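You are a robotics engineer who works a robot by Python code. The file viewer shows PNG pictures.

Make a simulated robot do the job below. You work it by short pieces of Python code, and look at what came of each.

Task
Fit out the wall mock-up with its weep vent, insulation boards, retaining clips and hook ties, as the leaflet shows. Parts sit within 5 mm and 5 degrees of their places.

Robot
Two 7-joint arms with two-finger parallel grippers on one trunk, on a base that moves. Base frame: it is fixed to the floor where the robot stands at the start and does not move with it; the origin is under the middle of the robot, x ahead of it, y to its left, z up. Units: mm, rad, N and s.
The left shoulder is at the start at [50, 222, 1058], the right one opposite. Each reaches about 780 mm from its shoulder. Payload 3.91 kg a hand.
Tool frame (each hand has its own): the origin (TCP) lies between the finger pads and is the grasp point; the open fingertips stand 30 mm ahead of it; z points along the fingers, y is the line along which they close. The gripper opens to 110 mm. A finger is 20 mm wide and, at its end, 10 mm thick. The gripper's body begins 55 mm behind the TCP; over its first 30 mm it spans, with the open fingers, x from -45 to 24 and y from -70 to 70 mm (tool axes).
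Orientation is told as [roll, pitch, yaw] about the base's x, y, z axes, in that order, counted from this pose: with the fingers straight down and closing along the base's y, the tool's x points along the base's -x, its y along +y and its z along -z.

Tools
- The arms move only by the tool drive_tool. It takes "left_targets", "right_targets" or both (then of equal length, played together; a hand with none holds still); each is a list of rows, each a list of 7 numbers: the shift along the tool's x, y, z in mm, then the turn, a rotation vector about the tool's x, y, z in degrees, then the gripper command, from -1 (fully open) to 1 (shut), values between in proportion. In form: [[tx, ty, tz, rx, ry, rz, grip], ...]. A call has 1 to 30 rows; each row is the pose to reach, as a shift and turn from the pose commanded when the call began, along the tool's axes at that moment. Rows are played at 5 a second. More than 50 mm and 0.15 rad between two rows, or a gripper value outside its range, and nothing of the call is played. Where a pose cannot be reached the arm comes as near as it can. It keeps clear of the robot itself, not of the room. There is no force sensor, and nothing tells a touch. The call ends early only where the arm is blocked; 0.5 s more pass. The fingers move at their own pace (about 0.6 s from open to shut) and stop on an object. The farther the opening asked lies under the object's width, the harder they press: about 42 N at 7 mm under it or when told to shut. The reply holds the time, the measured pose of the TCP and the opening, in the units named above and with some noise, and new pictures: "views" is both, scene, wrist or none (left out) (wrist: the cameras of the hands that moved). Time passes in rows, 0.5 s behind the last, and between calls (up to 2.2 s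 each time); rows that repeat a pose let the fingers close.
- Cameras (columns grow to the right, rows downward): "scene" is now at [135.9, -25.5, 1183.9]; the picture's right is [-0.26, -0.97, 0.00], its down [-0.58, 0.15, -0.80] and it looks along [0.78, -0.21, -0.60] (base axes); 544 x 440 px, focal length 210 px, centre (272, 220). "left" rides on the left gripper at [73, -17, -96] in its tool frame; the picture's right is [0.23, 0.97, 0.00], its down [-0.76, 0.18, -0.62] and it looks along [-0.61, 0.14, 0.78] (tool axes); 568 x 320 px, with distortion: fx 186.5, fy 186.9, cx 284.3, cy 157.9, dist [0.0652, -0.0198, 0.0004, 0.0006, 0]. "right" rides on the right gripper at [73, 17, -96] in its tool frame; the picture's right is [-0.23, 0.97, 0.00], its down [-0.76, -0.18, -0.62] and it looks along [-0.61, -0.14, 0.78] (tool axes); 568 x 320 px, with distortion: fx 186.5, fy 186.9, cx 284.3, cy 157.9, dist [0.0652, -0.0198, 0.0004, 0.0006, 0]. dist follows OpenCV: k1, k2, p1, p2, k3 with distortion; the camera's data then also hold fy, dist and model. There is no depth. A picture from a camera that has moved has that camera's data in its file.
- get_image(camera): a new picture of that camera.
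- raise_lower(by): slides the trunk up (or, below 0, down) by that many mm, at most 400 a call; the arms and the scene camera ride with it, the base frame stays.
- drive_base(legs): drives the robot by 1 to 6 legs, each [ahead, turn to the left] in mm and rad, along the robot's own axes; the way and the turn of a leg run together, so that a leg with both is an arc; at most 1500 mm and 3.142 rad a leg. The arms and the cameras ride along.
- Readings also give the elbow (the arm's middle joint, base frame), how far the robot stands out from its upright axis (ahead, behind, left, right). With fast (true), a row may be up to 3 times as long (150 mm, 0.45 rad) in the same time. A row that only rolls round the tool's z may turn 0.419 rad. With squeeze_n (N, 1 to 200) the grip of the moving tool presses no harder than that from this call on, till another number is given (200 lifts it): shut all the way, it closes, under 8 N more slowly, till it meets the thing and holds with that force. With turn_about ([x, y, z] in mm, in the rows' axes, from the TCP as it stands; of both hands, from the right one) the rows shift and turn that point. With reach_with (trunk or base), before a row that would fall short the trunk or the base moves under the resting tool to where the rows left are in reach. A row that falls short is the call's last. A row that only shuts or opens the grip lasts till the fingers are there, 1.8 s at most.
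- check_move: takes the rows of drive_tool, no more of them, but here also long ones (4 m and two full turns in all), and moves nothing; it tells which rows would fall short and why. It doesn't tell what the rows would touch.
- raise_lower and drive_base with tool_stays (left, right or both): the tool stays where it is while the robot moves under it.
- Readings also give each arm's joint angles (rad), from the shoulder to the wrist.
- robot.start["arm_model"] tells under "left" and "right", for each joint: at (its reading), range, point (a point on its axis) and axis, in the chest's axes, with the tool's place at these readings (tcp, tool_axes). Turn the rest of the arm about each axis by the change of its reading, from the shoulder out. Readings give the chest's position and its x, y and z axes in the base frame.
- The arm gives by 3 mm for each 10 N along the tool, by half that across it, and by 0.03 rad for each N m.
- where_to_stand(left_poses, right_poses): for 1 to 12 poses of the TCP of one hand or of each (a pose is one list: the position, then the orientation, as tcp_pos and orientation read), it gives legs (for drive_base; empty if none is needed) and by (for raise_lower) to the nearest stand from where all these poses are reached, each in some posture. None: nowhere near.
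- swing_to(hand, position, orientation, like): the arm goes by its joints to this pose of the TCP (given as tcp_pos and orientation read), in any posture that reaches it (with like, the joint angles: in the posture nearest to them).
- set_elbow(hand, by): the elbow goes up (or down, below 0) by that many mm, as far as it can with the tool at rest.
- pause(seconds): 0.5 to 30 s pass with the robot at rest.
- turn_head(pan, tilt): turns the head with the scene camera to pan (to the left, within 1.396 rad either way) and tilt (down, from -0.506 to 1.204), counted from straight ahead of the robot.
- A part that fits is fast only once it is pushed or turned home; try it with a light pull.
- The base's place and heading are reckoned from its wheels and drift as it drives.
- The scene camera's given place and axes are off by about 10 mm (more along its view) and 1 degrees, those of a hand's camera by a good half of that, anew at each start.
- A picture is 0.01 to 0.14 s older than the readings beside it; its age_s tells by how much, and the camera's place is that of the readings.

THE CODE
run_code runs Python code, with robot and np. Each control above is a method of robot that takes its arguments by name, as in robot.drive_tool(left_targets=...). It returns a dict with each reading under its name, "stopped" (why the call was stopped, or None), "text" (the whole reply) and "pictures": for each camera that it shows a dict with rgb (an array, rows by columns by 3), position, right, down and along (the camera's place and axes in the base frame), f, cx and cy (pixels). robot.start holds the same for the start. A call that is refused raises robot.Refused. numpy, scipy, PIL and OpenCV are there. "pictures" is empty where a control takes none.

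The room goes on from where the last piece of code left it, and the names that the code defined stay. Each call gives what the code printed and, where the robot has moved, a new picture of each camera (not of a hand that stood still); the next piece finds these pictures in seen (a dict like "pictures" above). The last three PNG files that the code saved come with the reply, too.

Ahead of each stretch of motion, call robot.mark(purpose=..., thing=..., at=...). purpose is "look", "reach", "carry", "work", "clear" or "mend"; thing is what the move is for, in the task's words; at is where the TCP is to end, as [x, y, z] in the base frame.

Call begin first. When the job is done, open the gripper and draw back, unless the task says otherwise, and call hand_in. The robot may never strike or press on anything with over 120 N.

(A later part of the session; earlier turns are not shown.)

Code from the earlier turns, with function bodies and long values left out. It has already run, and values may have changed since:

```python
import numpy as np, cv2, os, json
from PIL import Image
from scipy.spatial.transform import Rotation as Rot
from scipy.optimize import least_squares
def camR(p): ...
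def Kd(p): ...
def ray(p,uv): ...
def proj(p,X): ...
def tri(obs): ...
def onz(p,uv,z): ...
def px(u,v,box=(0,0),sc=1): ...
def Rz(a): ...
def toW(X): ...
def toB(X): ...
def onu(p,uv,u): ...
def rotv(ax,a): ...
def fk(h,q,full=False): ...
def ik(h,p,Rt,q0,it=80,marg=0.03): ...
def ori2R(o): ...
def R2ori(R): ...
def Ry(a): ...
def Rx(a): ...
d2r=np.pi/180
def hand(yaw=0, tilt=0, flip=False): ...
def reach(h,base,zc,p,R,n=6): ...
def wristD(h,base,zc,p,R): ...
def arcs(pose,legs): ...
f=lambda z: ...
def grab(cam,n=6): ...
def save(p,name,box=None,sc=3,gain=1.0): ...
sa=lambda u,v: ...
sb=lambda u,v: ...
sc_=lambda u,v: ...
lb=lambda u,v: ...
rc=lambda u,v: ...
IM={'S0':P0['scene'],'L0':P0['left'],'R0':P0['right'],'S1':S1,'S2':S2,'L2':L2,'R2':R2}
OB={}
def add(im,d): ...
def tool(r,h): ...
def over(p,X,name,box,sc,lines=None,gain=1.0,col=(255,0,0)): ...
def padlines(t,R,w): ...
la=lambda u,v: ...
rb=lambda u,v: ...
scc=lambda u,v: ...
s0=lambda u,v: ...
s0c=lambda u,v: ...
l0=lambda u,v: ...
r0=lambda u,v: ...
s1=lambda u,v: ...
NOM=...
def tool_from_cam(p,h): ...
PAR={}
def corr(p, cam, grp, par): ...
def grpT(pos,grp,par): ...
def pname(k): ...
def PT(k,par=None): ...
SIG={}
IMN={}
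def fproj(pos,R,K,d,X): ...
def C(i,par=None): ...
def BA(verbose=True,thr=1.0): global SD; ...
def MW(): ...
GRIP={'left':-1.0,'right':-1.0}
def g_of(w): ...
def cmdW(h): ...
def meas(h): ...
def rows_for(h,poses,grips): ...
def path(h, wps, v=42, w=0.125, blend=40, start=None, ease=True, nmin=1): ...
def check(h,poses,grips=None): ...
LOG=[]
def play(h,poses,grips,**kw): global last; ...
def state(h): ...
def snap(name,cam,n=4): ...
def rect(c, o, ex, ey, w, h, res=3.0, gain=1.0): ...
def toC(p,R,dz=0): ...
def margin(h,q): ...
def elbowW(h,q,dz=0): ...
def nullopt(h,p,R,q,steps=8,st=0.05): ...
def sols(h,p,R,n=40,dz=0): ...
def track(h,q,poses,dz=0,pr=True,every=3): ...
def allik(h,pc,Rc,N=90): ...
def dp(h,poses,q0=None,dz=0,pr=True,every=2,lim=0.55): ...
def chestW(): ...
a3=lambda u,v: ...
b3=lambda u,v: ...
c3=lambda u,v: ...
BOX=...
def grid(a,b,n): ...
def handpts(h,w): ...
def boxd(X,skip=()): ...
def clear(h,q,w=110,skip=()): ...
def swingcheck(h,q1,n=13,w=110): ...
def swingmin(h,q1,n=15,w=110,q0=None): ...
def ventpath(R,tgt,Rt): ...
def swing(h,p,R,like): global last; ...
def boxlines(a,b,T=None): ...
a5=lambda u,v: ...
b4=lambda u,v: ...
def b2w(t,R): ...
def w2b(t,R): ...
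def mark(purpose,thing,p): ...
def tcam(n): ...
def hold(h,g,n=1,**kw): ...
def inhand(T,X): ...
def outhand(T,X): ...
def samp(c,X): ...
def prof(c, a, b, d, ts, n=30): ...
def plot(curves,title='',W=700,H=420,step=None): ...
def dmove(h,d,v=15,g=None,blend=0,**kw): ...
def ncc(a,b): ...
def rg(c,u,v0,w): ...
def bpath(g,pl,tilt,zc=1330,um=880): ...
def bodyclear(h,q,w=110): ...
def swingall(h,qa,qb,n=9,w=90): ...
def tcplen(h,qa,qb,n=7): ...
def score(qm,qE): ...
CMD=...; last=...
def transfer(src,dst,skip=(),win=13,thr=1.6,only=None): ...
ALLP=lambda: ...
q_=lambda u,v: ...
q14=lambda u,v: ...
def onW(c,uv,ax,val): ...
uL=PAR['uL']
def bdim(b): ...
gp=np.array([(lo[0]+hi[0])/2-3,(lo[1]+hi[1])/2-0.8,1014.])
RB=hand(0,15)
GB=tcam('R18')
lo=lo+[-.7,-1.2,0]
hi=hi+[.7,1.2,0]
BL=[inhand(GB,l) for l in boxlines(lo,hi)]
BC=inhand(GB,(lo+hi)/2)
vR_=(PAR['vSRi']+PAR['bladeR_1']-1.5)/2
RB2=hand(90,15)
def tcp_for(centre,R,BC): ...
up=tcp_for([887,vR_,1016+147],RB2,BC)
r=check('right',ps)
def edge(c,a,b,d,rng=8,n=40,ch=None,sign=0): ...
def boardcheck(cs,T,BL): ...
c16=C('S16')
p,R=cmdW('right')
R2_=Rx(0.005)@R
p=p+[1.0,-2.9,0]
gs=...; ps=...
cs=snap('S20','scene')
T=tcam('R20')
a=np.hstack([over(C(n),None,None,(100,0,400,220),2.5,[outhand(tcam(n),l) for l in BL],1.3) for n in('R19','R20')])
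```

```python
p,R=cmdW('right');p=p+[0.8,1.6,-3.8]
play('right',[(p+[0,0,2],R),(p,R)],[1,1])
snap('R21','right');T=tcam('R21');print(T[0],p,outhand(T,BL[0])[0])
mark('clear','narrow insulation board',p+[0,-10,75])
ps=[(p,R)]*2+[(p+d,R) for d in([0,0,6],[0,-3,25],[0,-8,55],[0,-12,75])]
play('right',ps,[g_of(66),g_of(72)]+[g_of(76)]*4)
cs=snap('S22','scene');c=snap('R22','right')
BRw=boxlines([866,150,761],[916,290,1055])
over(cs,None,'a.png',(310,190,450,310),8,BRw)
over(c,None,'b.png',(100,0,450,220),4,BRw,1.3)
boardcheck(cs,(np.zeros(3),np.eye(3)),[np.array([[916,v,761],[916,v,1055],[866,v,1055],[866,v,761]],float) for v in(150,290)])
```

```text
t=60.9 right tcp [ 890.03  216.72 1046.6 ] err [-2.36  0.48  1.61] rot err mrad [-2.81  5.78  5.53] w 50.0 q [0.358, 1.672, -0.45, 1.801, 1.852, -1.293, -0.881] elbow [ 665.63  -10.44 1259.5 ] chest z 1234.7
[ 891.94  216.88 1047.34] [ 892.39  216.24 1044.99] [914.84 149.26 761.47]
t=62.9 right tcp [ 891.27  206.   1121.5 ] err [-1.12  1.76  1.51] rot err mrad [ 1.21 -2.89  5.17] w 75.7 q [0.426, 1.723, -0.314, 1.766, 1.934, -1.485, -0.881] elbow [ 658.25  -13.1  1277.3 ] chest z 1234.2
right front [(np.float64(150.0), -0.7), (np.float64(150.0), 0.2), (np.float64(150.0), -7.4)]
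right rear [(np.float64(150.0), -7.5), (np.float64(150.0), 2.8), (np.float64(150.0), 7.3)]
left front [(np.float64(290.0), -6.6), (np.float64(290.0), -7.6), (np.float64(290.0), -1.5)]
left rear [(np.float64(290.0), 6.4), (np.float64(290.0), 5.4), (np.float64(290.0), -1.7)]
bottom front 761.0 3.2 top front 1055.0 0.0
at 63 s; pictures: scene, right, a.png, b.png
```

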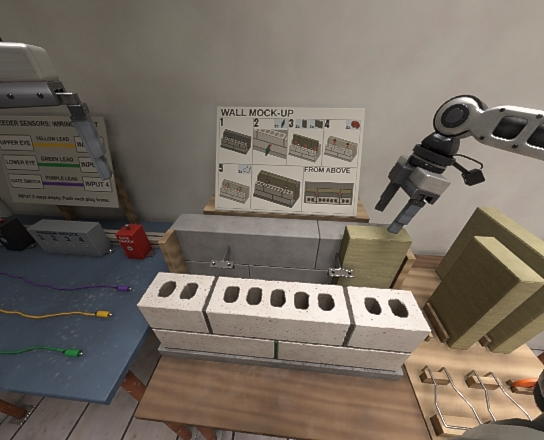

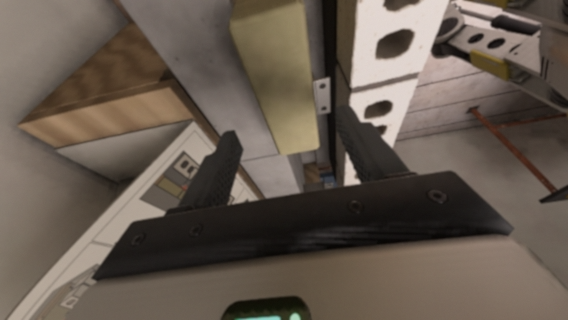

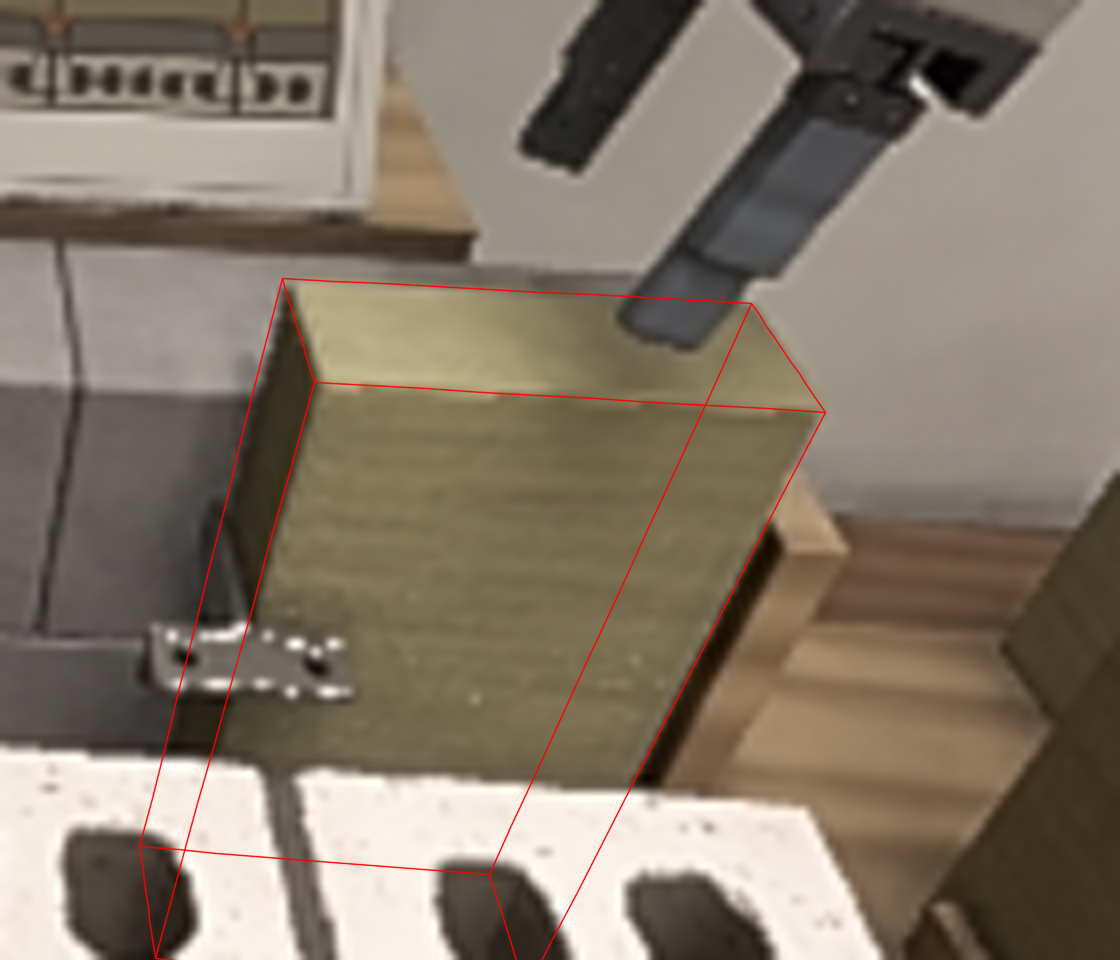

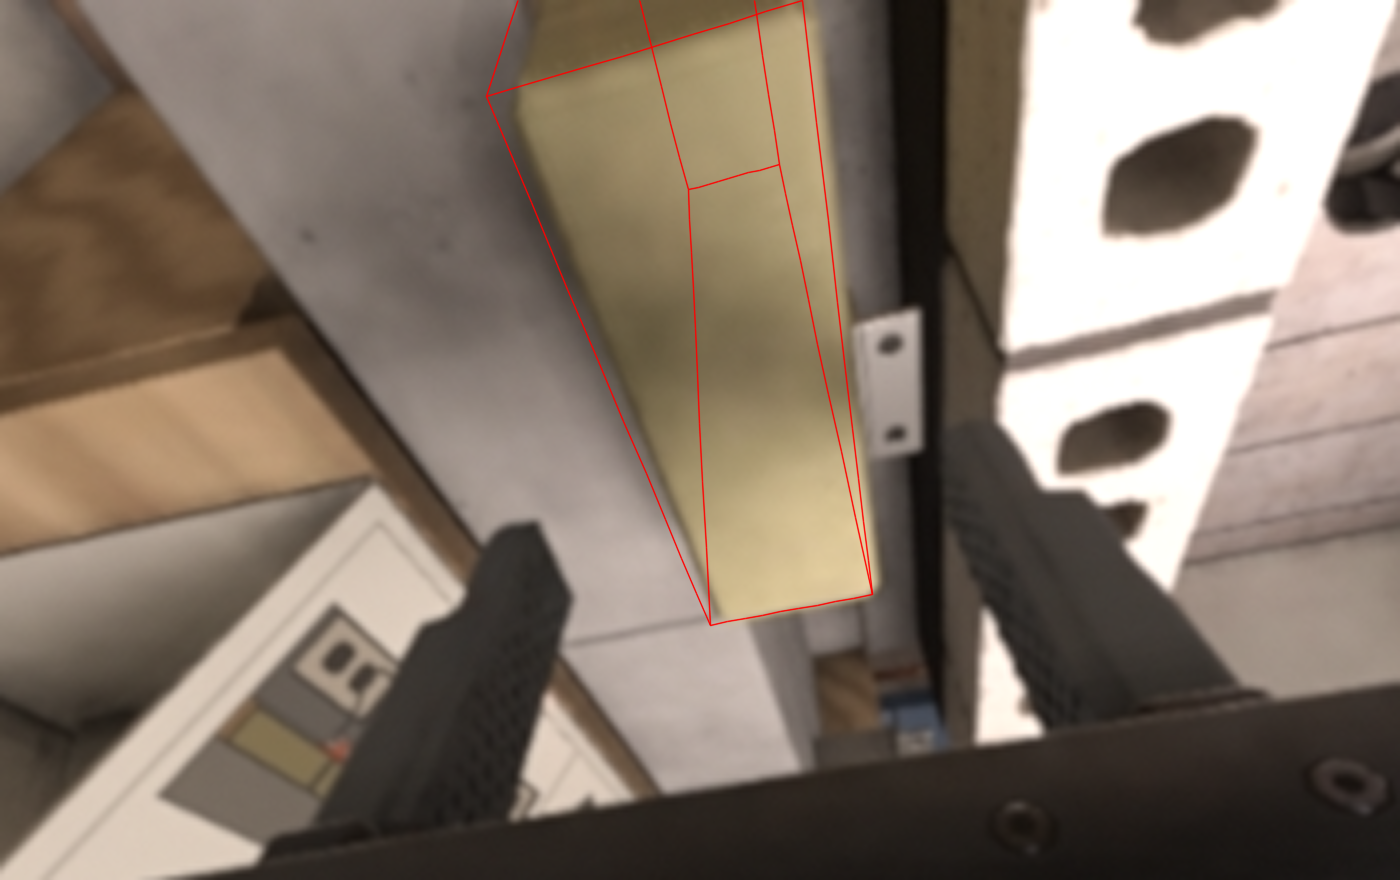

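```python
c=C('R22');q22=lambda u,v:px(u,v,(100,0),4)
print('holes',onW(c,q22(890,344),2,PAR['zH']),onW(c,q22(896,434),2,PAR['zH']),'plate',onW(c,q22(921,308),2,PAR['zH']),onW(c,q22(923,452),2,PAR['zH']),'leaf front',onW(c,q22(785,720),2,PAR['zL']),'board',onW(c,q22(826,100),2,1053),onW(c,q22(590,280),2,1053))
del BOX['b1'];BOX['bR']=([863,149,761],[917,291,1056])
lo,hi=bdim(2);vL_=(PAR['vSLi']+PAR['bladeL_1']+1.5)/2
def planL(tilt,mid):
    Ra=hand(0,tilt);Rb=hand(90,tilt);du=-11*np.sin(tilt*d2r)-(0 if tilt<=30 else (tilt-30)*0.5)
    gp=np.array([(lo[0]+hi[0])/2+du,(lo[1]+hi[1])/2-0.8,1015.])
    a=[(np.array([880,120,1150]),hand(55,20),g_of(76)),(gp+[-20,10,90],hand(8,tilt),g_of(76)),(gp+[-8,0,45],Ra,g_of(74)),(gp,Ra,g_of(74),25)]
    b=[(gp+[0,0,45],Ra,1,25),(gp+[-20,0,200],Ra,1)]+mid+[((887,vL_+du,1303),Rb,1)]
    return gp,a,b,[((890,vL_+du,1047),Rb,1)]
for tilt,mid in[(30,[((810,60,1280),hand(50,35),1),((800,300,1280),hand(85,40),1),((815,560,1290),hand(90,32),1)]),
                (40,[((810,60,1280),hand(50,40),1),((800,300,1280),hand(85,40),1),((815,560,1290),hand(90,40),1)]),
                (40,[((830,0,1280),hand(20,40),1),((810,200,1280),hand(60,45),1),((800,400,1280),hand(85,45),1),((815,560,1290),hand(90,40),1)])]:
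    gp,a,b,d=planL(tilt,mid);ps,gs=path('right',a+b+d);print(tilt,len(ps));check('right',ps)
    qs=track('right',np.array(last['right_joint angles']),ps,every=6)
```

```text
holes [842.72 273.32 960.38] [842.47 312.97 960.38] plate [831.87 262.81 960.38] [832.28 325.03 960.38] leaf front [ 912.73  437.16 1006.88] board [ 863.92  163.71 1053.  ] [ 911.72  181.56 1053.  ]
30 50
every row is in reach
0 [ 891.  196. 1123.] True [ 0.57  1.75 -0.47  1.77  1.95 -1.46 -0.85] m 0.55 elb [ 650.  -17. 1281.]
6 [ 872.   80. 1140.] True [ 1.21  2.08 -1.12  1.85  1.92 -1.29 -0.43] m 0.49 elb [ 544.  -52. 1287.]
12 [ 852.  -61. 1074.] True [ 1.42  2.31 -1.53  1.8   1.66 -0.96 -0.01] m 0.26 elb [ 470.  -56. 1264.]
18 [ 854.  -65. 1142.] True [ 1.34  2.31 -1.29  1.77  1.73 -1.12  0.03] m 0.26 elb [ 471.  -54. 1282.]
24 [ 824.   10. 1254.] True [ 1.5   2.22 -0.93  1.75  1.95 -1.59 -0.31] m 0.35 elb [ 492.  -58. 1259.]
30 [ 805.  192. 1280.] True [ 1.33  1.99 -0.71  1.95  2.28 -1.53 -0.46] m 0.47 elb [ 561.  -51. 1276.]
36 [ 808.  442. 1285.] True [ 1.57  1.02 -0.82  1.89  1.86 -1.66 -0.  ] m 0.35 elb [ 776.  117. 1248.]
42 [ 882.  660. 1291.] True [ 1.9   0.28 -1.36  0.89  1.82 -1.51 -0.33] m 0.5 elb [ 771.  328. 1333.]
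48 [ 890.  667. 1062.] True [ 1.36  0.38 -1.21  1.17  1.43 -1.24 -0.3 ] m 0.76 elb [ 790.  305. 1182.]
49 [ 890.  667. 1047.] True [ 1.34  0.38 -1.22  1.17  1.42 -1.22 -0.31] m 0.78 elb [ 789.  304. 1175.]
40 50
every row is in reach
0 [ 891.  196. 1123.] True [ 0.57  1.75 -0.47  1.77  1.95 -1.46 -0.85] m 0.55 elb [ 650.  -17. 1281.]
6 [ 871.   82. 1140.] True [ 1.23  2.1  -1.14  1.87  1.93 -1.25 -0.45] m 0.47 elb [ 537.  -53. 1287.]
12 [ 842.  -59. 1087.] True [ 1.59  2.43 -1.58  1.89  1.62 -0.89 -0.1 ] m 0.14 elb [ 433.  -51. 1230.]
18 [ 849.  -65. 1129.] True [ 1.35  2.42 -1.42  1.88  1.72 -0.83  0.01] m 0.14 elb [ 439.  -48. 1284.]
24 [ 822.    5. 1252.] True [ 1.69  2.24 -1.03  1.81  1.89 -1.55 -0.3 ] m 0.32 elb [ 484.  -59. 1223.]
30 [ 805.  183. 1280.] True [ 1.42  2.01 -0.78  1.95  2.27 -1.52 -0.47] m 0.48 elb [ 553.  -54. 1266.]
36 [ 808.  434. 1285.] True [ 1.48  1.07 -0.72  1.94  1.87 -1.6  -0.02] m 0.41 elb [ 769.  102. 1235.]
42 [ 881.  653. 1292.] True [ 1.78  0.41 -1.19  1.11  1.73 -1.4  -0.26] m 0.61 elb [ 790.  294. 1299.]
48 [ 890.  661. 1062.] True [ 1.24  0.47 -1.11  1.31  1.41 -1.11 -0.32] m 0.87 elb [ 790.  273. 1154.]
49 [ 890.  661. 1047.] True [ 1.22  0.47 -1.11  1.3   1.4  -1.09 -0.34] m 0.87 elb [ 788.  272. 1148.]
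40 49
every row is in reach
0 [ 891.  196. 1123.] True [ 0.57  1.75 -0.47  1.77  1.94 -1.46 -0.85] m 0.55 elb [ 650.  -17. 1281.]
6 [ 871.   85. 1141.] True [ 1.23  2.09 -1.13  1.86  1.93 -1.27 -0.45] m 0.48 elb [ 540.  -53. 1286.]
12 [ 841.  -56. 1095.] True [ 1.59  2.43 -1.55  1.89  1.65 -0.92 -0.14] m 0.13 elb [ 432.  -50. 1230.]
18 [ 851.  -65. 1115.] True [ 1.26  2.42 -1.45  1.88  1.77 -0.71  0.  ] m 0.14 elb [ 443.  -45. 1302.]
24 [ 828.   24. 1280.] True [ 1.61  2.2  -0.9   1.83  1.89 -1.55 -0.16] m 0.36 elb [ 495.  -59. 1241.]
30 [ 808.  239. 1280.] True [ 1.48  1.93 -0.81  2.09  2.19 -1.37 -0.25] m 0.64 elb [ 576.  -50. 1256.]
36 [ 808.  485. 1285.] True [ 1.59  0.98 -0.9   1.9   1.82 -1.47  0.02] m 0.54 elb [ 781.  129. 1249.]
42 [ 888.  661. 1257.] True [ 1.69  0.41 -1.16  1.14  1.67 -1.36 -0.27] m 0.65 elb [ 794.  297. 1275.]
48 [ 890.  661. 1047.] True [ 1.21  0.47 -1.1   1.3   1.39 -1.1  -0.34] m 0.87 elb [ 787.  273. 1146.]
at 63 s; pictures: scene
```

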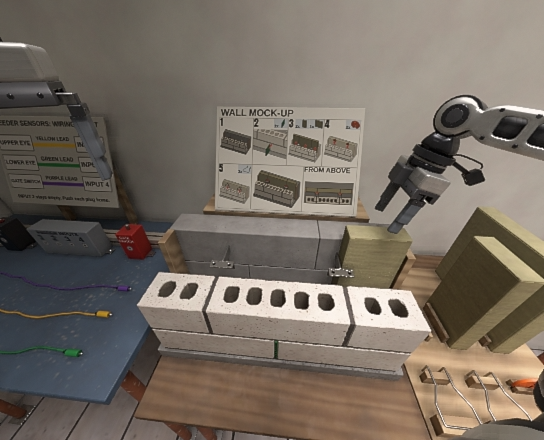

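```python
def heldclear(ps,pts,skip=()):
    return [boxd(p+pts@R.T,skip) for p,R in ps]
mid=[((790,10,1290),hand(45,33),1),((790,150,1290),hand(80,38),1),((800,330,1285),hand(88,40),1),((830,560,1298),hand(90,32),1)]
gp,a,b,d=planL(30,mid)
pts=inhand((gp,hand(0,30)),grid(lo-[1,1,0],hi+[1,1,0],[7,3,9]))
ps,gs=path('right',b,start=(gp,hand(0,30)));print(len(ps),heldclear(ps,pts,('b2','table')))
ps,gs=path('right',a+b+d);check('right',ps)
RL=hand(-45,32);PL=np.array([690,790,1120.])
pl,gl=path('left',[(PL,RL)]);print(len(pl));check('left',pl)
ql=track('left',np.array(last['left_joint angles']),pl,every=4)
t,Rc=NOM['left'];cam=dict(IM['L16']);cam['position']=PL+RL@t;cam['right'],cam['down'],cam['along']=Rc@RL.T
print(cam['position'],proj(cam,[[843,598,960],[843,295,960],[866,598,1055],[750,598,960],[750,295,960]]))
print(clear('left',ql[-1]))
```

```text
31 [(29, 'ties'), (29, 'ties'), (46, 'ties'), (66, 'b3'), (66, 'b3'), (69, 'b3'), (74, 'b3'), (81, 'b3'), (88, 'b3'), (78, 'leaf'), (58, 'leaf'), (42, 'leaf'), (26, 'leaf'), (6, 'leaf'), (7, 'bR'), (16, 'bR'), (26, 'bR'), (30, 'bR'), (33, 'leaf'), (34, 'leaf'), (34, 'plates'), (33, 'plates'), (29, 'leaf'), (24, 'leaf'), (20, 'leaf'), (15, 'leaf'), (8, 'leaf'), (7, 'leaf'), (9, 'leaf'), (11, 'leaf'), (12, 'leaf')]
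every row is in reach
13
every row is in reach
0 [ 685.  725. 1279.] True [ 2.01  0.41 -1.44  1.35  1.92 -1.92  0.98] m 0.09 elb [ 437.  835. 1357.]
4 [ 687.  748. 1222.] True [ 1.99  0.62 -1.59  1.6   1.91 -1.56  0.51] m 0.45 elb [ 388.  873. 1338.]
8 [ 689.  772. 1164.] True [ 1.67  0.79 -1.37  1.7   1.77 -1.42 -0.02] m 0.59 elb [ 360.  903. 1260.]
12 [ 690.  790. 1120.] True [ 1.4   0.84 -1.18  1.66  1.77 -1.36 -0.54] m 0.65 elb [ 344.  907. 1206.]
[ 600.38  858.84 1161.18] [[257.66 121.45]
 [181.79 142.02]
 [257.34 167.32]
 [221.94  94.49]
 [146.04 127.04]]
((144, 'brick'), (252, 'brick'))
at 63 s; pictures: scene
```

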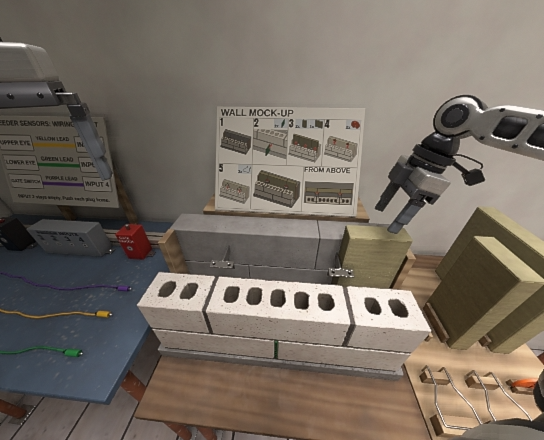

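```python
mid=[((772,-25,1285),hand(48,32),1),((770,140,1290),hand(84,37),1),((790,330,1290),hand(89,40),1),((830,560,1310),hand(90,32),1)]
gp,a,b,d=planL(30,mid);b[-1]=((b[-1][0][0],b[-1][0][1],1308),)+b[-1][1:]
ps,gs=path('right',b,start=(gp,hand(0,30)));print(len(ps),heldclear(ps,pts,('b2','table')))
ps,gs=path('right',a+b+d);r=check('right',ps)
def play2(pr,gr,pl,gl,**kw):
    global last
    n=max(len(pr),len(pl));assert n<=30
    pad=lambda x:list(x)+[x[-1]]*(n-len(x))
    r=robot.drive_tool(right_targets=rows_for('right',pad(pr),pad(gr)),left_targets=rows_for('left',pad(pl),pad(gl)),**kw);last=r;LOG.append(r['text'])
    if r['stopped'] or 'short' in r['text']: print('!!',r['text'])
    for h,p_,g_ in(('right',pr,gr),('left',pl,gl)):
        CMD[h]=tool(r,h) if 'measured one' in r['text'] else w2b(*p_[-1]);GRIP[h]=g_[-1];state(h)
RL=hand(-59,32);PL=np.array([700,790,1115.])
pr,gr=path('right',a,blend=30);pl,gl=path('left',[(PL,RL)],nmin=len(pr));r2=check('left',pl)
qs=track('right',np.array(last['right_joint angles']),pr,pr=False);print([clear('right',q,76,('b2',))[0] for q in qs])
if 'every row' in r['text'] and 'every row' in r2['text']:
    mark('reach','narrow insulation board',gp)
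    play2(pr,gr,pl,gl)
    cs=snap('S23','scene');c=snap('R23','right');cl=snap('L23','left');T=tcam('R23');print(T[0],gp)
    over(c,None,'a.png',(100,0,450,220),4,boxlines(lo,hi)+padlines(*T,last['right_width']),1.3)
    over(cl,ALLP(),'b.png',(140,0,440,220),5,None,1.2)
```

```text
32 [(29, 'ties'), (29, 'ties'), (45, 'ties'), (66, 'b3'), (66, 'b3'), (68, 'b3'), (68, 'b3'), (70, 'b3'), (74, 'b3'), (76, 'b3'), (79, 'b3'), (83, 'b3'), (76, 'leaf'), (52, 'leaf'), (28, 'leaf'), (37, 'leaf'), (47, 'leaf'), (43, 'brick'), (40, 'brick'), (40, 'brick'), (39, 'brick'), (39, 'brick'), (41, 'brick'), (38, 'leaf'), (31, 'leaf'), (25, 'leaf'), (20, 'leaf'), (17, 'leaf'), (17, 'leaf'), (17, 'leaf'), (17, 'leaf'), (17, 'leaf')]
every row is in reach
every row is in reach
[(36, 'bR'), (42, 'bR'), (47, 'bR'), (54, 'bR'), (60, 'bR'), (63, 'bR'), (63, 'bR'), (65, 'bR'), (74, 'bR'), (90, 'bR'), (109, 'bR'), (95, 'b3'), (69, 'b3'), (44, 'b3'), (40, 'b3'), (40, 'b3'), (33, 'b3')]
t=66.8 right tcp [ 864.73  -65.1  1015.2 ] err [ 0.45 -0.34  0.2 ] rot err mrad [-3.45 -3.41  4.75] w 74.7 q [0.738, 2.218, -1.518, 1.751, 2.11, -0.372, -0.148] elbow [ 539.   -33.3 1350.9] chest z 1231.3
t=66.8 left tcp [ 698.85  789.   1116.3 ] err [-1.15 -1.    1.3 ] rot err mrad [-1.7  -2.01  1.03] w 110.1 q [1.44, 0.759, -1.22, 1.491, 1.874, -1.45, -0.846] elbow [ 367.18  898.8  1205.6 ] chest z 1231.3
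[ 864.    -64.29 1015.37] [ 864.28  -64.76 1015.  ]
at 67 s; pictures: scene, right, left, a.png, b.png
```

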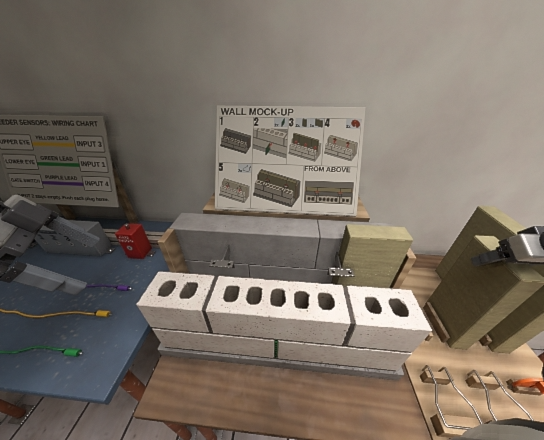

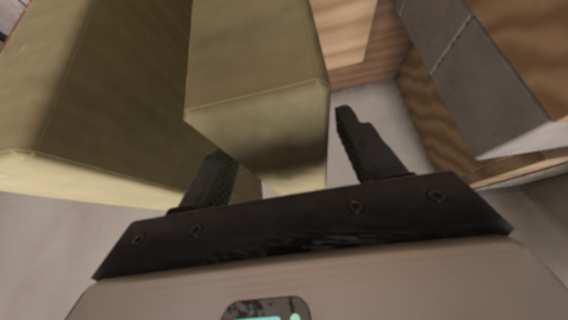

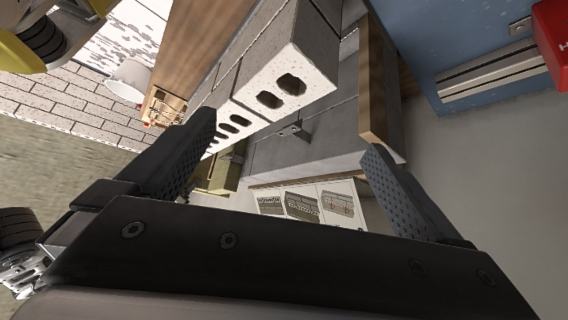

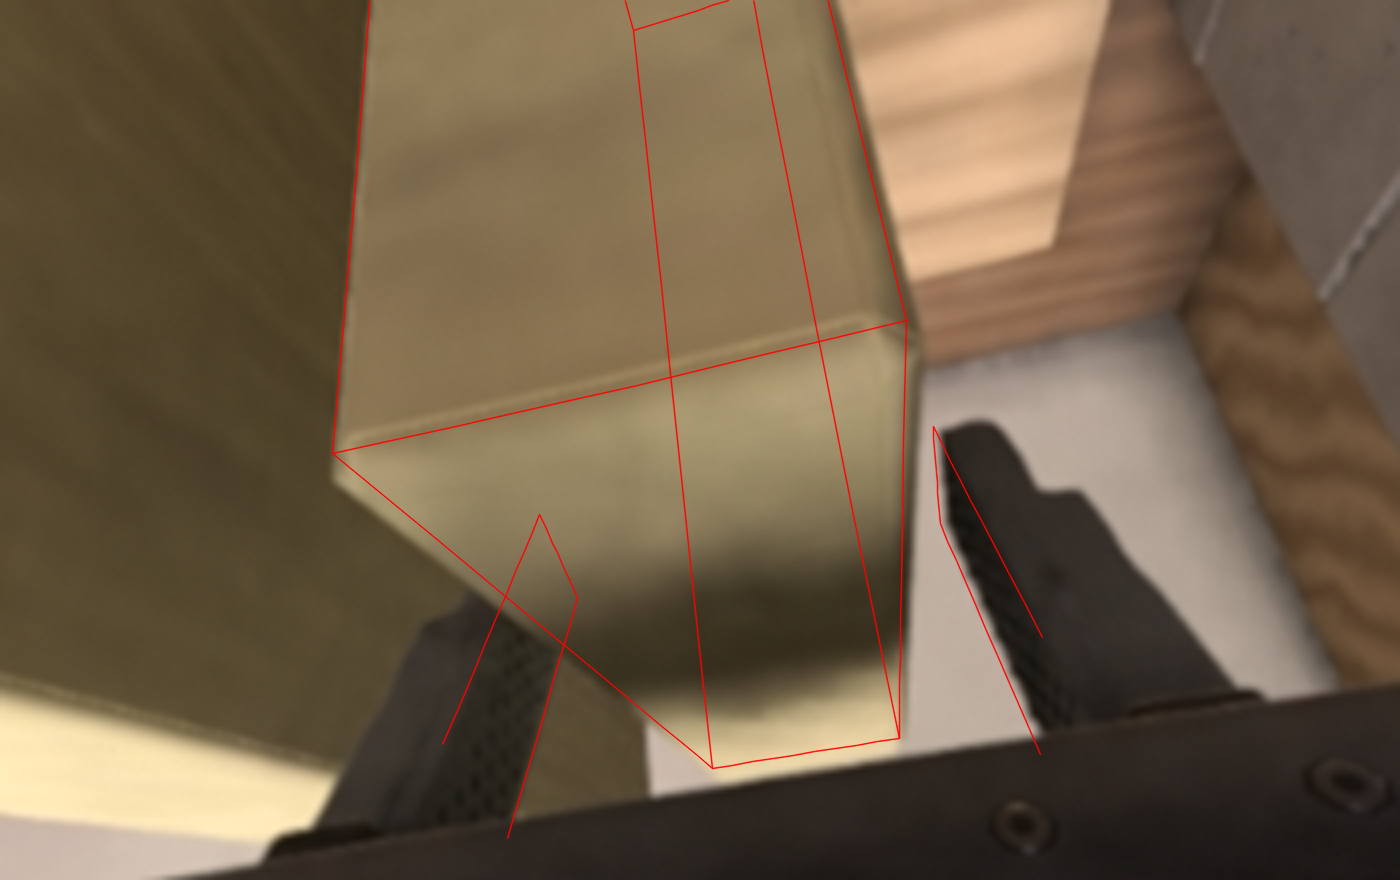

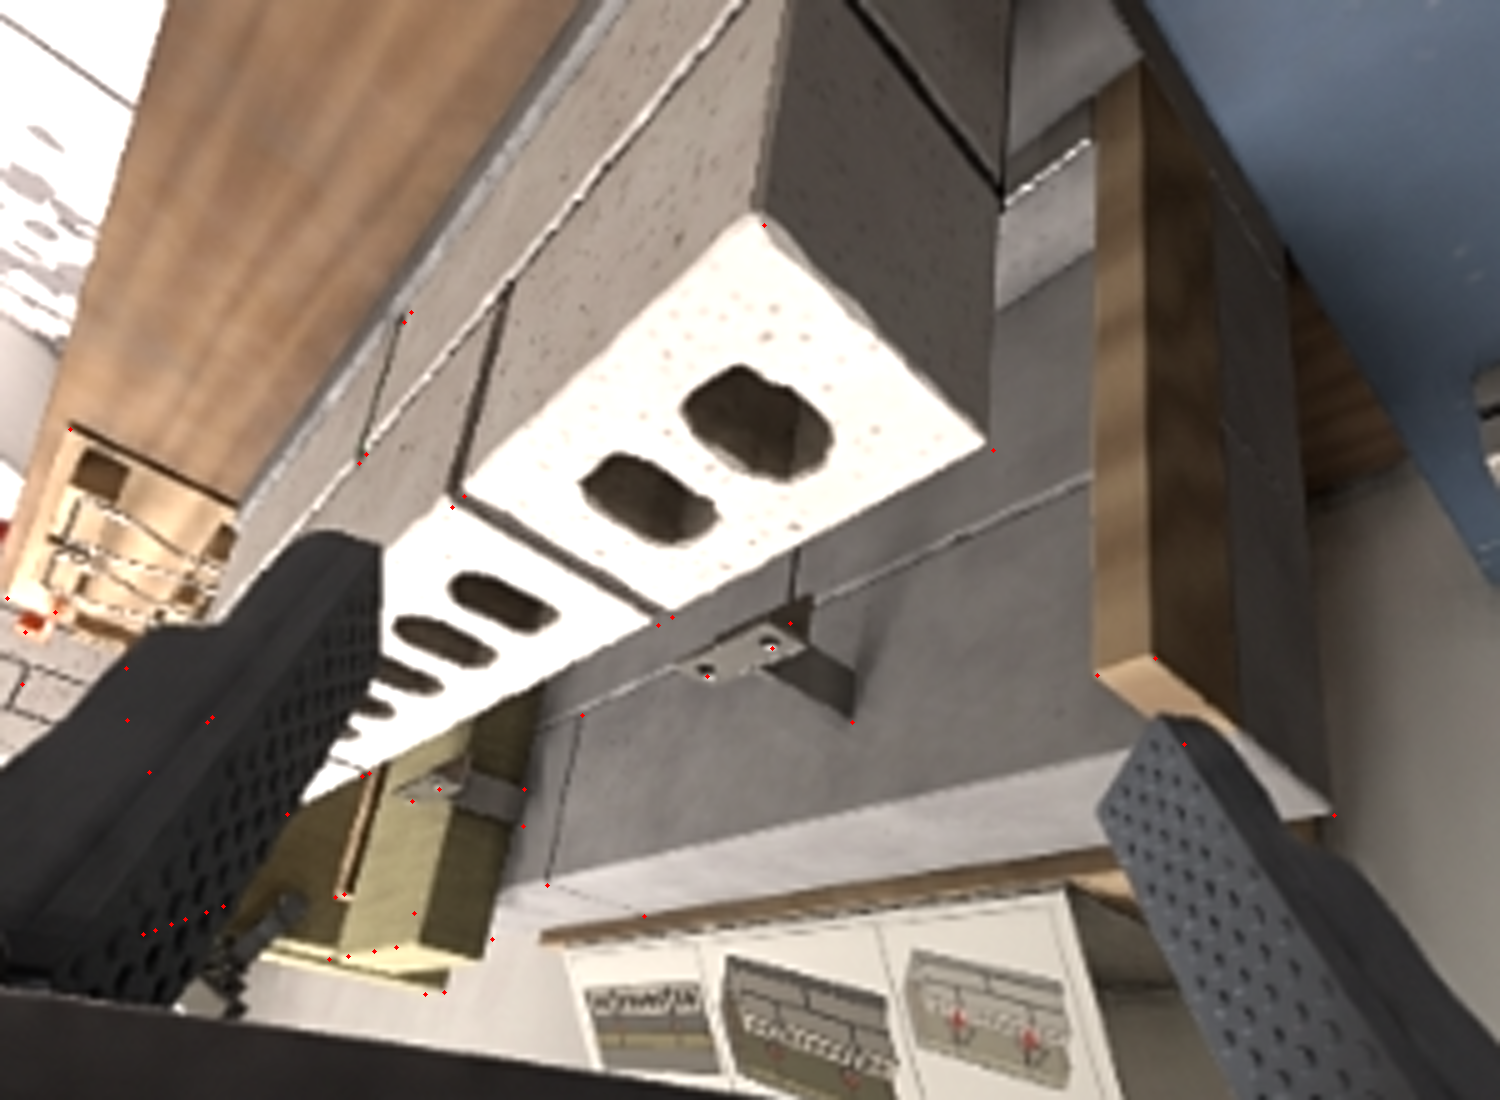

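```python
ps,gs=path('right',b,v=46,w=0.14);gs=[1]*len(ps)
ps_,_=path('right',b+d);r=check('right',ps_);print(len(ps))
if 'every row' in r['text']:
    hold('right',1,5,squeeze_n=30)
    snap('R24','right');GB=tcam('R24')
    l2=lo+[-.3,-1.2,0];h2=hi+[.3,1.2,0]
    BL=[inhand(GB,l) for l in boxlines(l2,h2)];BC=inhand(GB,(l2+h2)/2)
    RB2=hand(90,30);up=tcp_for([887,vL_-1,1020+147],RB2,BC);print(up)
    mark('carry','narrow insulation board',tcp_for([890,vL_,761+147],RB2,BC))
    b[-1]=(up,RB2,1)
    ps,gs=path('right',b,v=46,w=0.14);print(len(ps))
    play('right',ps,gs)
    cs=snap('S25','scene');c=snap('R25','right');cl=snap('L25','left');T=tcam('R25');print(T[0],Rot.from_matrix(T[1]@RB2.T).as_rotvec()*1000)
    print(outhand(T,BL[0]),outhand(T,BL[1]))
    over(cs,None,'a.png',(130,80,300,300),5,[outhand(T,l) for l in BL])
    a_=np.hstack([over(C(n),None,None,(150,0,400,220),3,[outhand(tcam(n),l) for l in BL],1.3) for n in('R24','R25')]);Image.fromarray(a_).save('b.png')
    boardcheck(cs,T,BL)
```

```text
every row is in reach
30
t=68.9 right tcp [ 864.8   -64.98 1015.3 ] err [ 0.53 -0.22  0.3 ] rot err mrad [-1.73 -2.4  -2.25] w 49.8 q [0.726, 2.218, -1.513, 1.754, 2.107, -0.363, -0.131] elbow [ 542.57  -30.66 1353.8 ] chest z 1231.3
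[ 888.25  666.79 1305.9 ]
30
t=75.5 right tcp [ 886.69  667.35 1304.4 ] err [-1.56  0.55 -1.5 ] rot err mrad [-4.58 -6.09  3.47] w 49.8 q [1.81, 0.148, -0.969, 0.745, 1.459, -1.691, -0.38] elbow [ 763.15  362.46 1314.  ] chest z 1231.7
[ 886.94  667.66 1304.7 ] [-3.11 -6.23  3.77]
[[ 911.87  601.23 1019.24]
 [ 911.59  603.19 1313.29]
 [ 861.84  602.96 1313.25]
 [ 862.11  601.01 1019.19]
 [ 911.87  601.23 1019.24]] [[ 911.24  741.2  1018.31]
 [ 910.97  743.15 1312.36]
 [ 861.21  742.93 1312.32]
 [ 861.49  740.98 1018.26]
 [ 911.24  741.2  1018.31]]
right front [(np.float64(601.3), -5.1), (np.float64(602.0), -5.3), (np.float64(602.7), -5.3)]
right rear [(np.float64(601.5), -3.4), (np.float64(602.2), -3.1), (np.float64(602.9), -3.1)]
left front [(np.float64(741.3), -6.3), (np.float64(742.0), -7.0), (np.float64(742.7), -7.4)]
left rear [(np.float64(741.5), 5.4), (np.float64(742.2), 4.9), (np.float64(742.9), -7.5)]
bottom front 1019.2 2.4 top front 1313.2 1.2
at 76 s; pictures: scene, right, a.png, b.png
```

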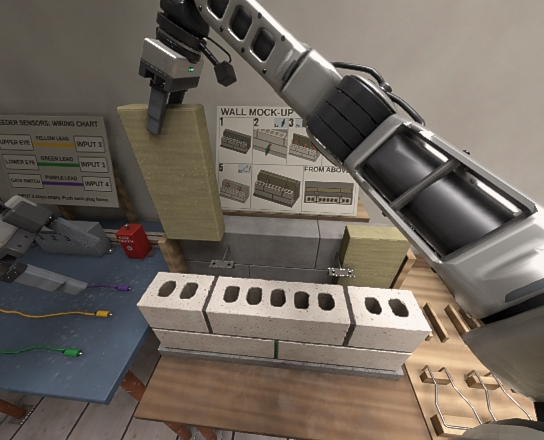

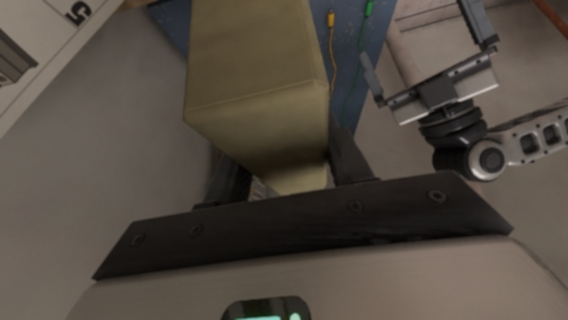

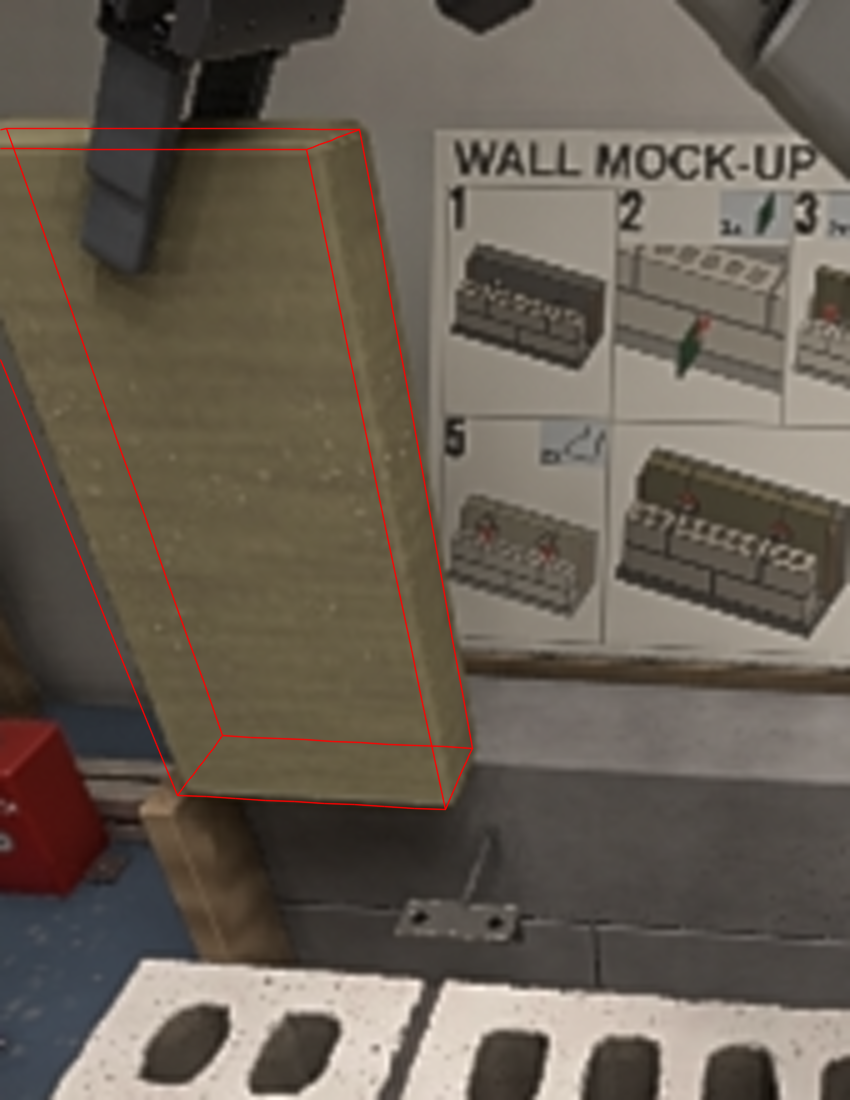

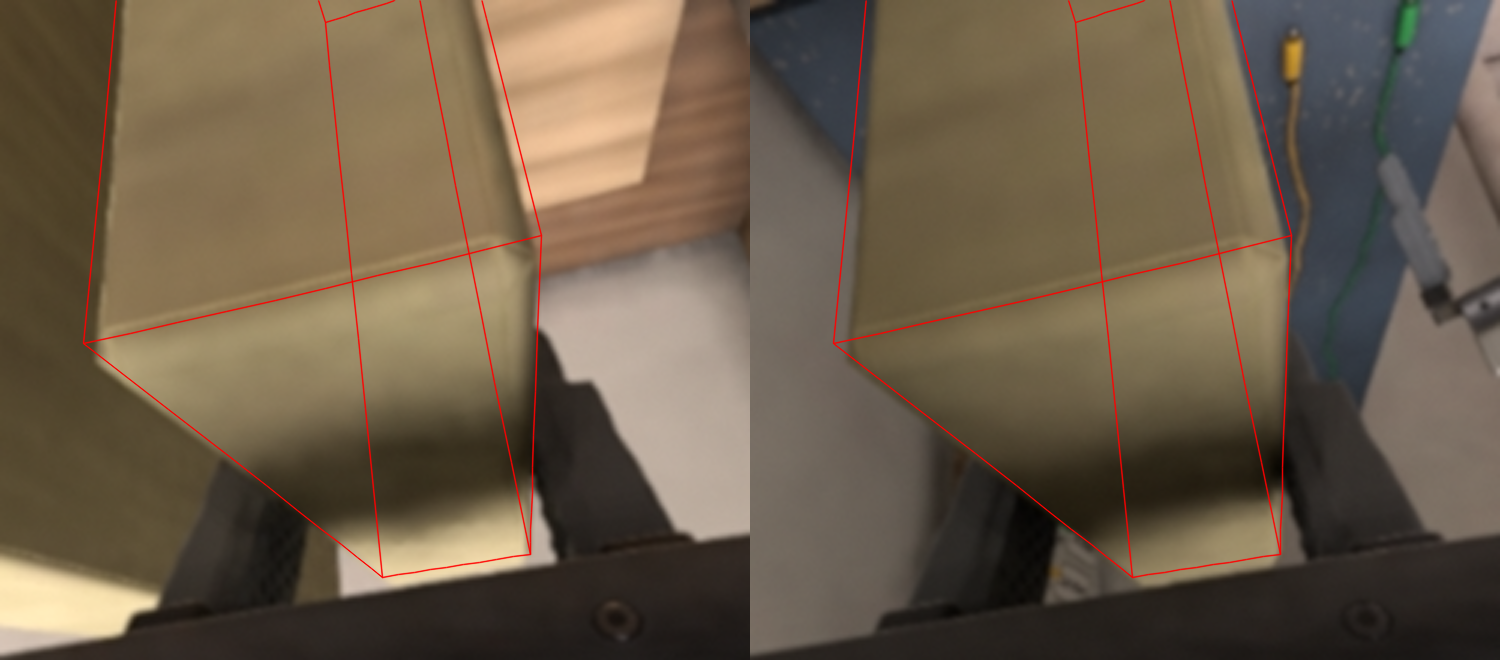

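```python
l23=lambda u,v:px(u,v,(140,0),5)
add('L23',{'brLF':l23(756,213),'brLB':l23(987,441),'jLF1':l23(462,487),'jLF2':l23(449,495),'jLB1':l23(671,611),'jLB2':l23(654,620),'hL1':l23(770,643),'hL2':l23(706,670),'bladeL':l23(853,719),'stopLFi':l23(1096,672),'stopLFo':l23(1153,655),'leafLB':l23(1333,815),'leafjF':l23(548,879),'leafjD':l23(581,712),'leafj2':l23(797,607),'vjTL':l23(366,450),'vjBL':l23(402,316),'trayFL':l23(72,428),'stopRFi':l23(339,895)})
IMN['L23']=(1.0,2.0);SIG[('leafj2','L23')]=2
def register(name,src,ks=None,win=13):
    # small pose correction of one picture from tracked static points; returns the corrected camera
    ks=[k for k,o in OB.items() if src in o and all(n in PAR for n in pname(k)) and (ks is None or k in ks)]
    g=lambda n:cv2.GaussianBlur(np.asarray(IM[n]['rgb'],np.float32).mean(2),(0,0),0.7)
    ga,gb=g(src),g(name);X=np.array([PT(k) for k in ks]);pa=proj(C(src),X);pb=proj(C(name),X);good=[];obs=[]
    for i in range(len(ks)):
        t=cv2.getRectSubPix(ga,(win,win),tuple(map(float,pa[i])));best=None
        up=cv2.resize(cv2.getRectSubPix(gb,(win+8,win+8),tuple(map(float,pb[i]))),None,fx=6,fy=6,interpolation=cv2.INTER_CUBIC);tu=cv2.resize(t,None,fx=6,fy=6,interpolation=cv2.INTER_CUBIC)[6:-6,6:-6]
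        m=cv2.matchTemplate(up,tu,cv2.TM_CCOEFF_NORMED);_,mx,_,loc=cv2.minMaxLoc(m)
        if mx>0.96: good.append(i);obs.append(pb[i]+(np.array(loc)-30)/6)
    obs=np.array(obs);c0=C(name)
    def mk(x):
        q=dict(c0);q['position']=c0['position']+x[:3];q['right'],q['down'],q['along']=camR(c0)@Rot.from_rotvec(x[3:]/1000).as_matrix().T;return q
    sol=least_squares(lambda x:np.r_[((proj(mk(x),X[good])-obs)/0.2).ravel(),x[:3]/1.5,x[3:]/3],np.zeros(6),loss='soft_l1')
    print(name,'registered on',len(good),'of',len(ks),'mean shift px',(obs-pb[good]).mean(0),'corr',sol.x);return mk(sol.x)
BA()
cs=register('S25','S16');cl=register('L25','L23');T=tcam('R25')
over(cl,None,'a.png',(200,80,440,230),6,[outhand(T,l) for l in BL],1.4)
boardcheck(cs,T,BL)
```

```text
rms 0.46
[('S0', 'vjTR', [-1.1, 0.1]), ('S0', 'vjBL', [1.1, 0.0]), ('S0', 'clip1', [-0.2, 1.3]), ('L0', 'b2FL', [0.2, -1.1]), ('R0', 'tabFR', [-0.0, 1.4]), ('S2', 'leafRB', [1.0, 0.2]), ('S2', 'leafj2', [-0.3, -1.1]), ('S2', 'b3BR', [1.4, 0.3]), ('L2', 'jLB1', [-1.0, 0.6]), ('R2', 'leafjD', [0.5, -1.0]), ('S3', 'b3BR', [1.1, 0.1]), ('R3', 'bladeR', [-0.3, 1.5]), ('R3', 'stopRFo', [1.0, 0.8]), ('R14', 'jLF1', [1.2, -0.0]), ('R14', 'vjBL', [-1.5, 0.1]), ('S16', 'leafj2', [-0.2, -1.3]), ('S16', 'b2BL', [-1.1, 0.0]), ('L16', 'jLB1', [-1.1, 0.5]), ('L23', 'jLF2', [-0.1, 1.1]), ('L23', 'vjBL', [1.5, -1.4]), ('L23', 'leafj2', [-1.7, 2.5]), ('L2', '(10, -55, 30)', [0.5, -1.0]), ('L2', '(10, 55, 30)', [-1.9, -1.7]), ('L2', '(-10, 55, 30)', [-2.4, -0.2]), ('R2', '(10, -55, 30)', [0.4, -1.4]), ('R2', '(-10, -55, 30)', [1.6, -0.0]), ('R2', '(10, 55, 30)', [-0.3, -1.3]), ('R2', '(-10, 55, 30)', [1.0, 1.4]), ('S2', '(-10, -55, 30)', [-0.4, -1.0]), ('S2', '(10, 55, 30)', [0.6, -1.0])]
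scene_t0=3.1(0.7) scene_r0=3.4(1.3) scene_t1=-7.7(0.8) scene_r1=0.7(1.3) scene_t2=-1.8(0.7) scene_r2=-2.6(0.9) left_t0=-7.7(0.5) left_r0=-20.2(1.7) left_t1=-1.4(0.5) left_r1=8.0(2.1) left_t2=6.8(0.7) left_r2=10.2(1.4) right_t0=-0.8(0.4) right_r0=-6.2(1.5) right_t1=2.6(0.5) right_r1=-2.1(1.2) right_t2=0.2(0.6) right_r2=-5.5(1.0) g0_a=18.9(1.9) g0_x=5.0(1.1) g0_y=0.7(1.6) g2_a=0.4(1.2) g2_x=0.4(0.7) g2_y=0.4(1.1) g3_a=1.5(1.2) g3_x=0.4(0.8) g3_y=-0.9(1.1) th=28.9(1.5) uF=713.9(0.9) vL=744.6(1.3) zT=959.9(0.6) uB=804.1(0.9) vR=145.8(1.3) vjL1=601.1(1.3) vjL2=592.2(1.3) vjR1=297.8(1.3) vjR2=287.6(1.3) uH=843.9(1.0) hL1_1=617.3(1.3) zH=959.9(0.7) hL2_1=576.7(1.3) hR1_1=313.6(1.3) hR2_1=273.2(1.3) uL=916.4(0.9) bladeL_1=597.5(1.4) zBl=957.6(0.8) bladeR_1=294.2(1.4) uLB=995.8(1.1) vSLo=762.2(1.3) zL=1006.7(0.7) vSRo=127.6(1.3) vlj=344.8(1.3) zLj=884.7(1.0) uS=859.6(0.9) vSLi=745.5(1.3) zS=1006.1(0.6) vSRi=145.5(1.3) vV1=449.5(1.3) zVT=858.9(0.6) vV2=440.2(1.3) zVB=768.1(0.8) leafj2_1=545.5(1.4) uTr=600.0(1.1) trayFR_1=-269.2(1.6) zTr=722.4(1.2) trayFL_1=97.8(1.5) tabFR_0=584.8(1.7) tabFR_1=-272.9(2.0) tabFR_2=714.7(1.9) ventTF_0=637.8(1.2) vVent=-239.2(1.4) zVent=811.9(0.8) ventTB_0=727.0(1.2) clip1_0=623.6(2.9) clip1_1=-165.3(2.8) clip1_2=786.7(3.6) clip2_0=703.7(3.7) clip2_1=-165.8(2.9) clip2_2=786.2(3.8) ub1F=800.3(0.9) vb1L=69.2(1.3) zb=1022.9(0.6) vb1R=22.0(1.4) ub1B=939.1(1.0) ub2F=800.4(0.9) vb2L=-41.0(1.4) vb2R=-88.3(1.4) ub2B=939.8(1.0) ub3F=800.8(0.9) vb3L=-150.6(1.4) vb3R=-197.7(1.5) ub3B=1092.2(1.3) ventBF_2=730.2(1.1) tabBR_0=1192.2(9.8) tabBR_1=-271.5(2.1) tabBR_2=714.4(4.1)
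S25 registered on 16 of 32 mean shift px [0.12 0.08] corr [ 0.13  1.02  0.   -0.59 -0.03 -1.18]
L25 registered on 14 of 19 mean shift px [-0.11 -0.79] corr [ 1.12 -0.25  0.38 -1.64 -0.36 -0.35]
right front [(np.float64(600.6), -4.6), (np.float64(601.3), -4.6), (np.float64(602.0), -4.5)]
right rear [(np.float64(600.7), -2.8), (np.float64(601.4), -2.5), (np.float64(602.1), -2.4)]
left front [(np.float64(740.5), -5.7), (np.float64(741.2), -6.4), (np.float64(741.9), -6.7)]
left rear [(np.float64(740.7), 6.0), (np.float64(741.4), 5.6), (np.float64(742.1), -7.3)]
bottom front 1019.2 2.0 top front 1313.2 0.8
at 76 s; pictures: a.png
```

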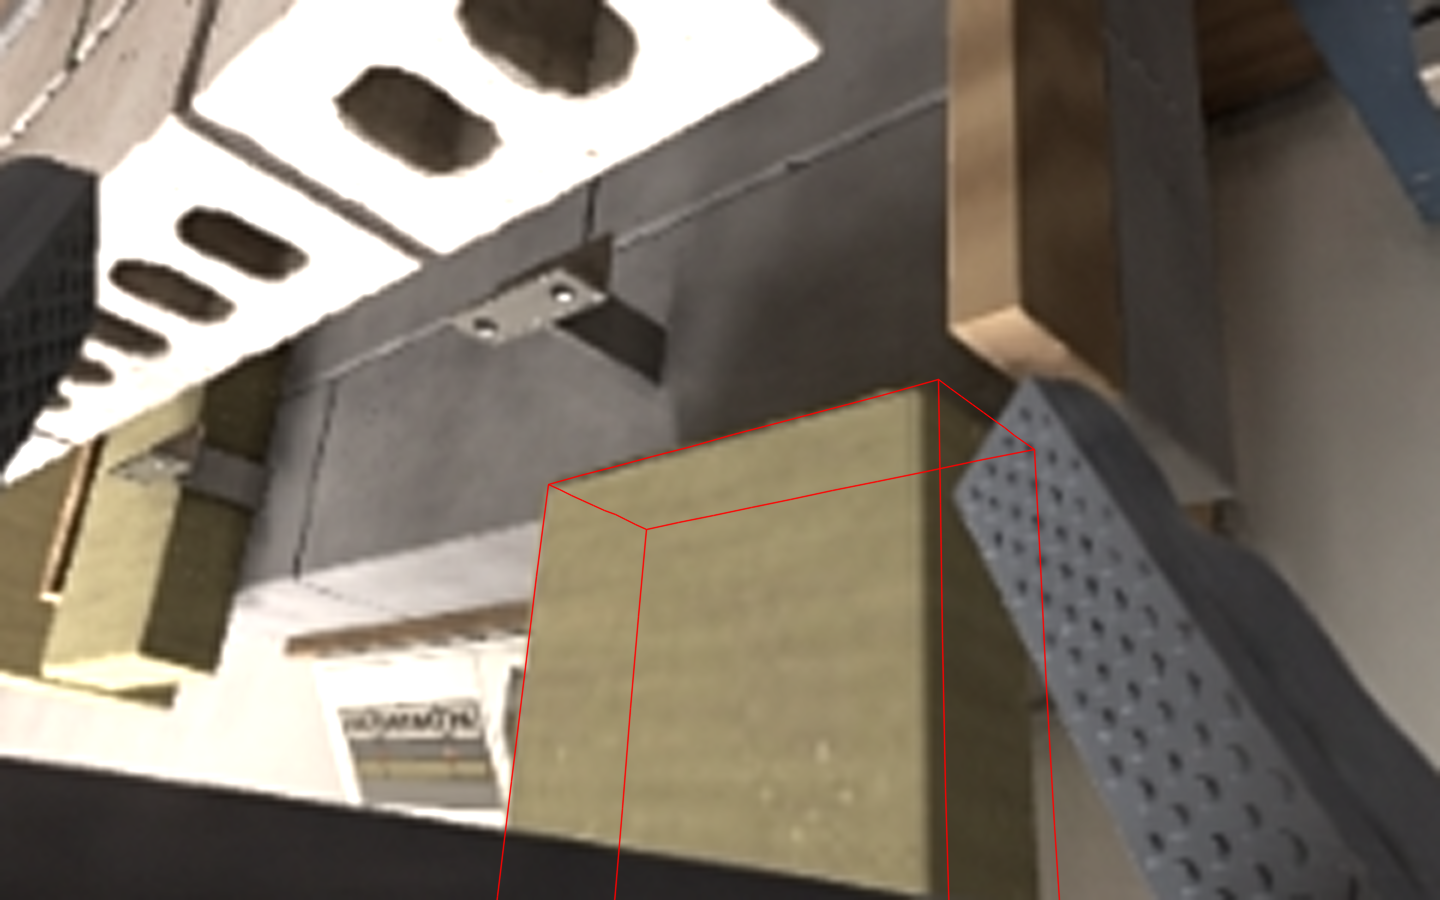

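```python
def octa(uc,vc,w,t=50,ch=2.5):
    return np.array([[uc+a*(t/2-c1),vc+b*(w/2-c2)] for a in(1,-1) for b in(1,-1) for c1,c2 in((ch,0),(0,ch))])
def silh(c,uc,vc,w,z0,z1,sides=(0,1)):
    o=c['position'][:2];P=octa(uc,vc,w);ang=np.arctan2(P[:,1]-o[1],P[:,0]-o[0]);out=[]
    for sd in sides:
        p=P[ang.argmin() if sd==0 else ang.argmax()];d=(p-o)/np.linalg.norm(p-o);n=np.array([-d[1],d[0],0])
        e=edge(c,[*p,z0],[*p,z1],n,7);q=p+e*n[:2];out.append((o,sd,np.arctan2(*(q-o)[::-1]),np.linalg.norm(q-o),e))
    return out
def fitboard(obs,uc,vc,w):
    def f(x):
        P=octa(x[0],x[1],x[2]);r_=[]
        for o,sd,a,dist,_ in obs:
            ang=np.arctan2(P[:,1]-o[1],P[:,0]-o[0]);r_.append(((ang.min() if sd==0 else ang.max())-a)*dist)
        return np.r_[r_,(x[2]-w)/2,(x[0]-uc)/8]
    s_=least_squares(f,[uc,vc,w]);print('edges',[o[4] for o in obs],'fit u,v,w',s_.x,'res',s_.fun);return s_.x
ob=silh(cs,887,668,140,1030,1090)+silh(cl,887,668,140,1030,1085,(0,))+silh(cl,887,668,140,1070,1100,(1,))
x=fitboard(ob,887,668,140)
print('model',outhand(T,BL[0])[[0,3]].mean(0),outhand(T,BL[1])[[0,3]].mean(0),'slot',PAR['bladeL_1']+1.5,PAR['vSLi'])
print('left front-left edge',edge(cl,[862,738,1030],[862,738,1080],[0,1,0]))
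```

```text
edges [-1.3, -1.2, 0.7, -0.4] fit u,v,w [888.26 667.23 139.94] res [ 0.15 -0.21 -0.24  0.2  -0.03  0.16]
model [ 887.86  600.37 1019.22] [ 887.4   740.33 1018.29] slot 598.95286539765 745.4572614724106
left front-left edge -1.7
at 76 s; pictures: none, as the robot has not moved
```

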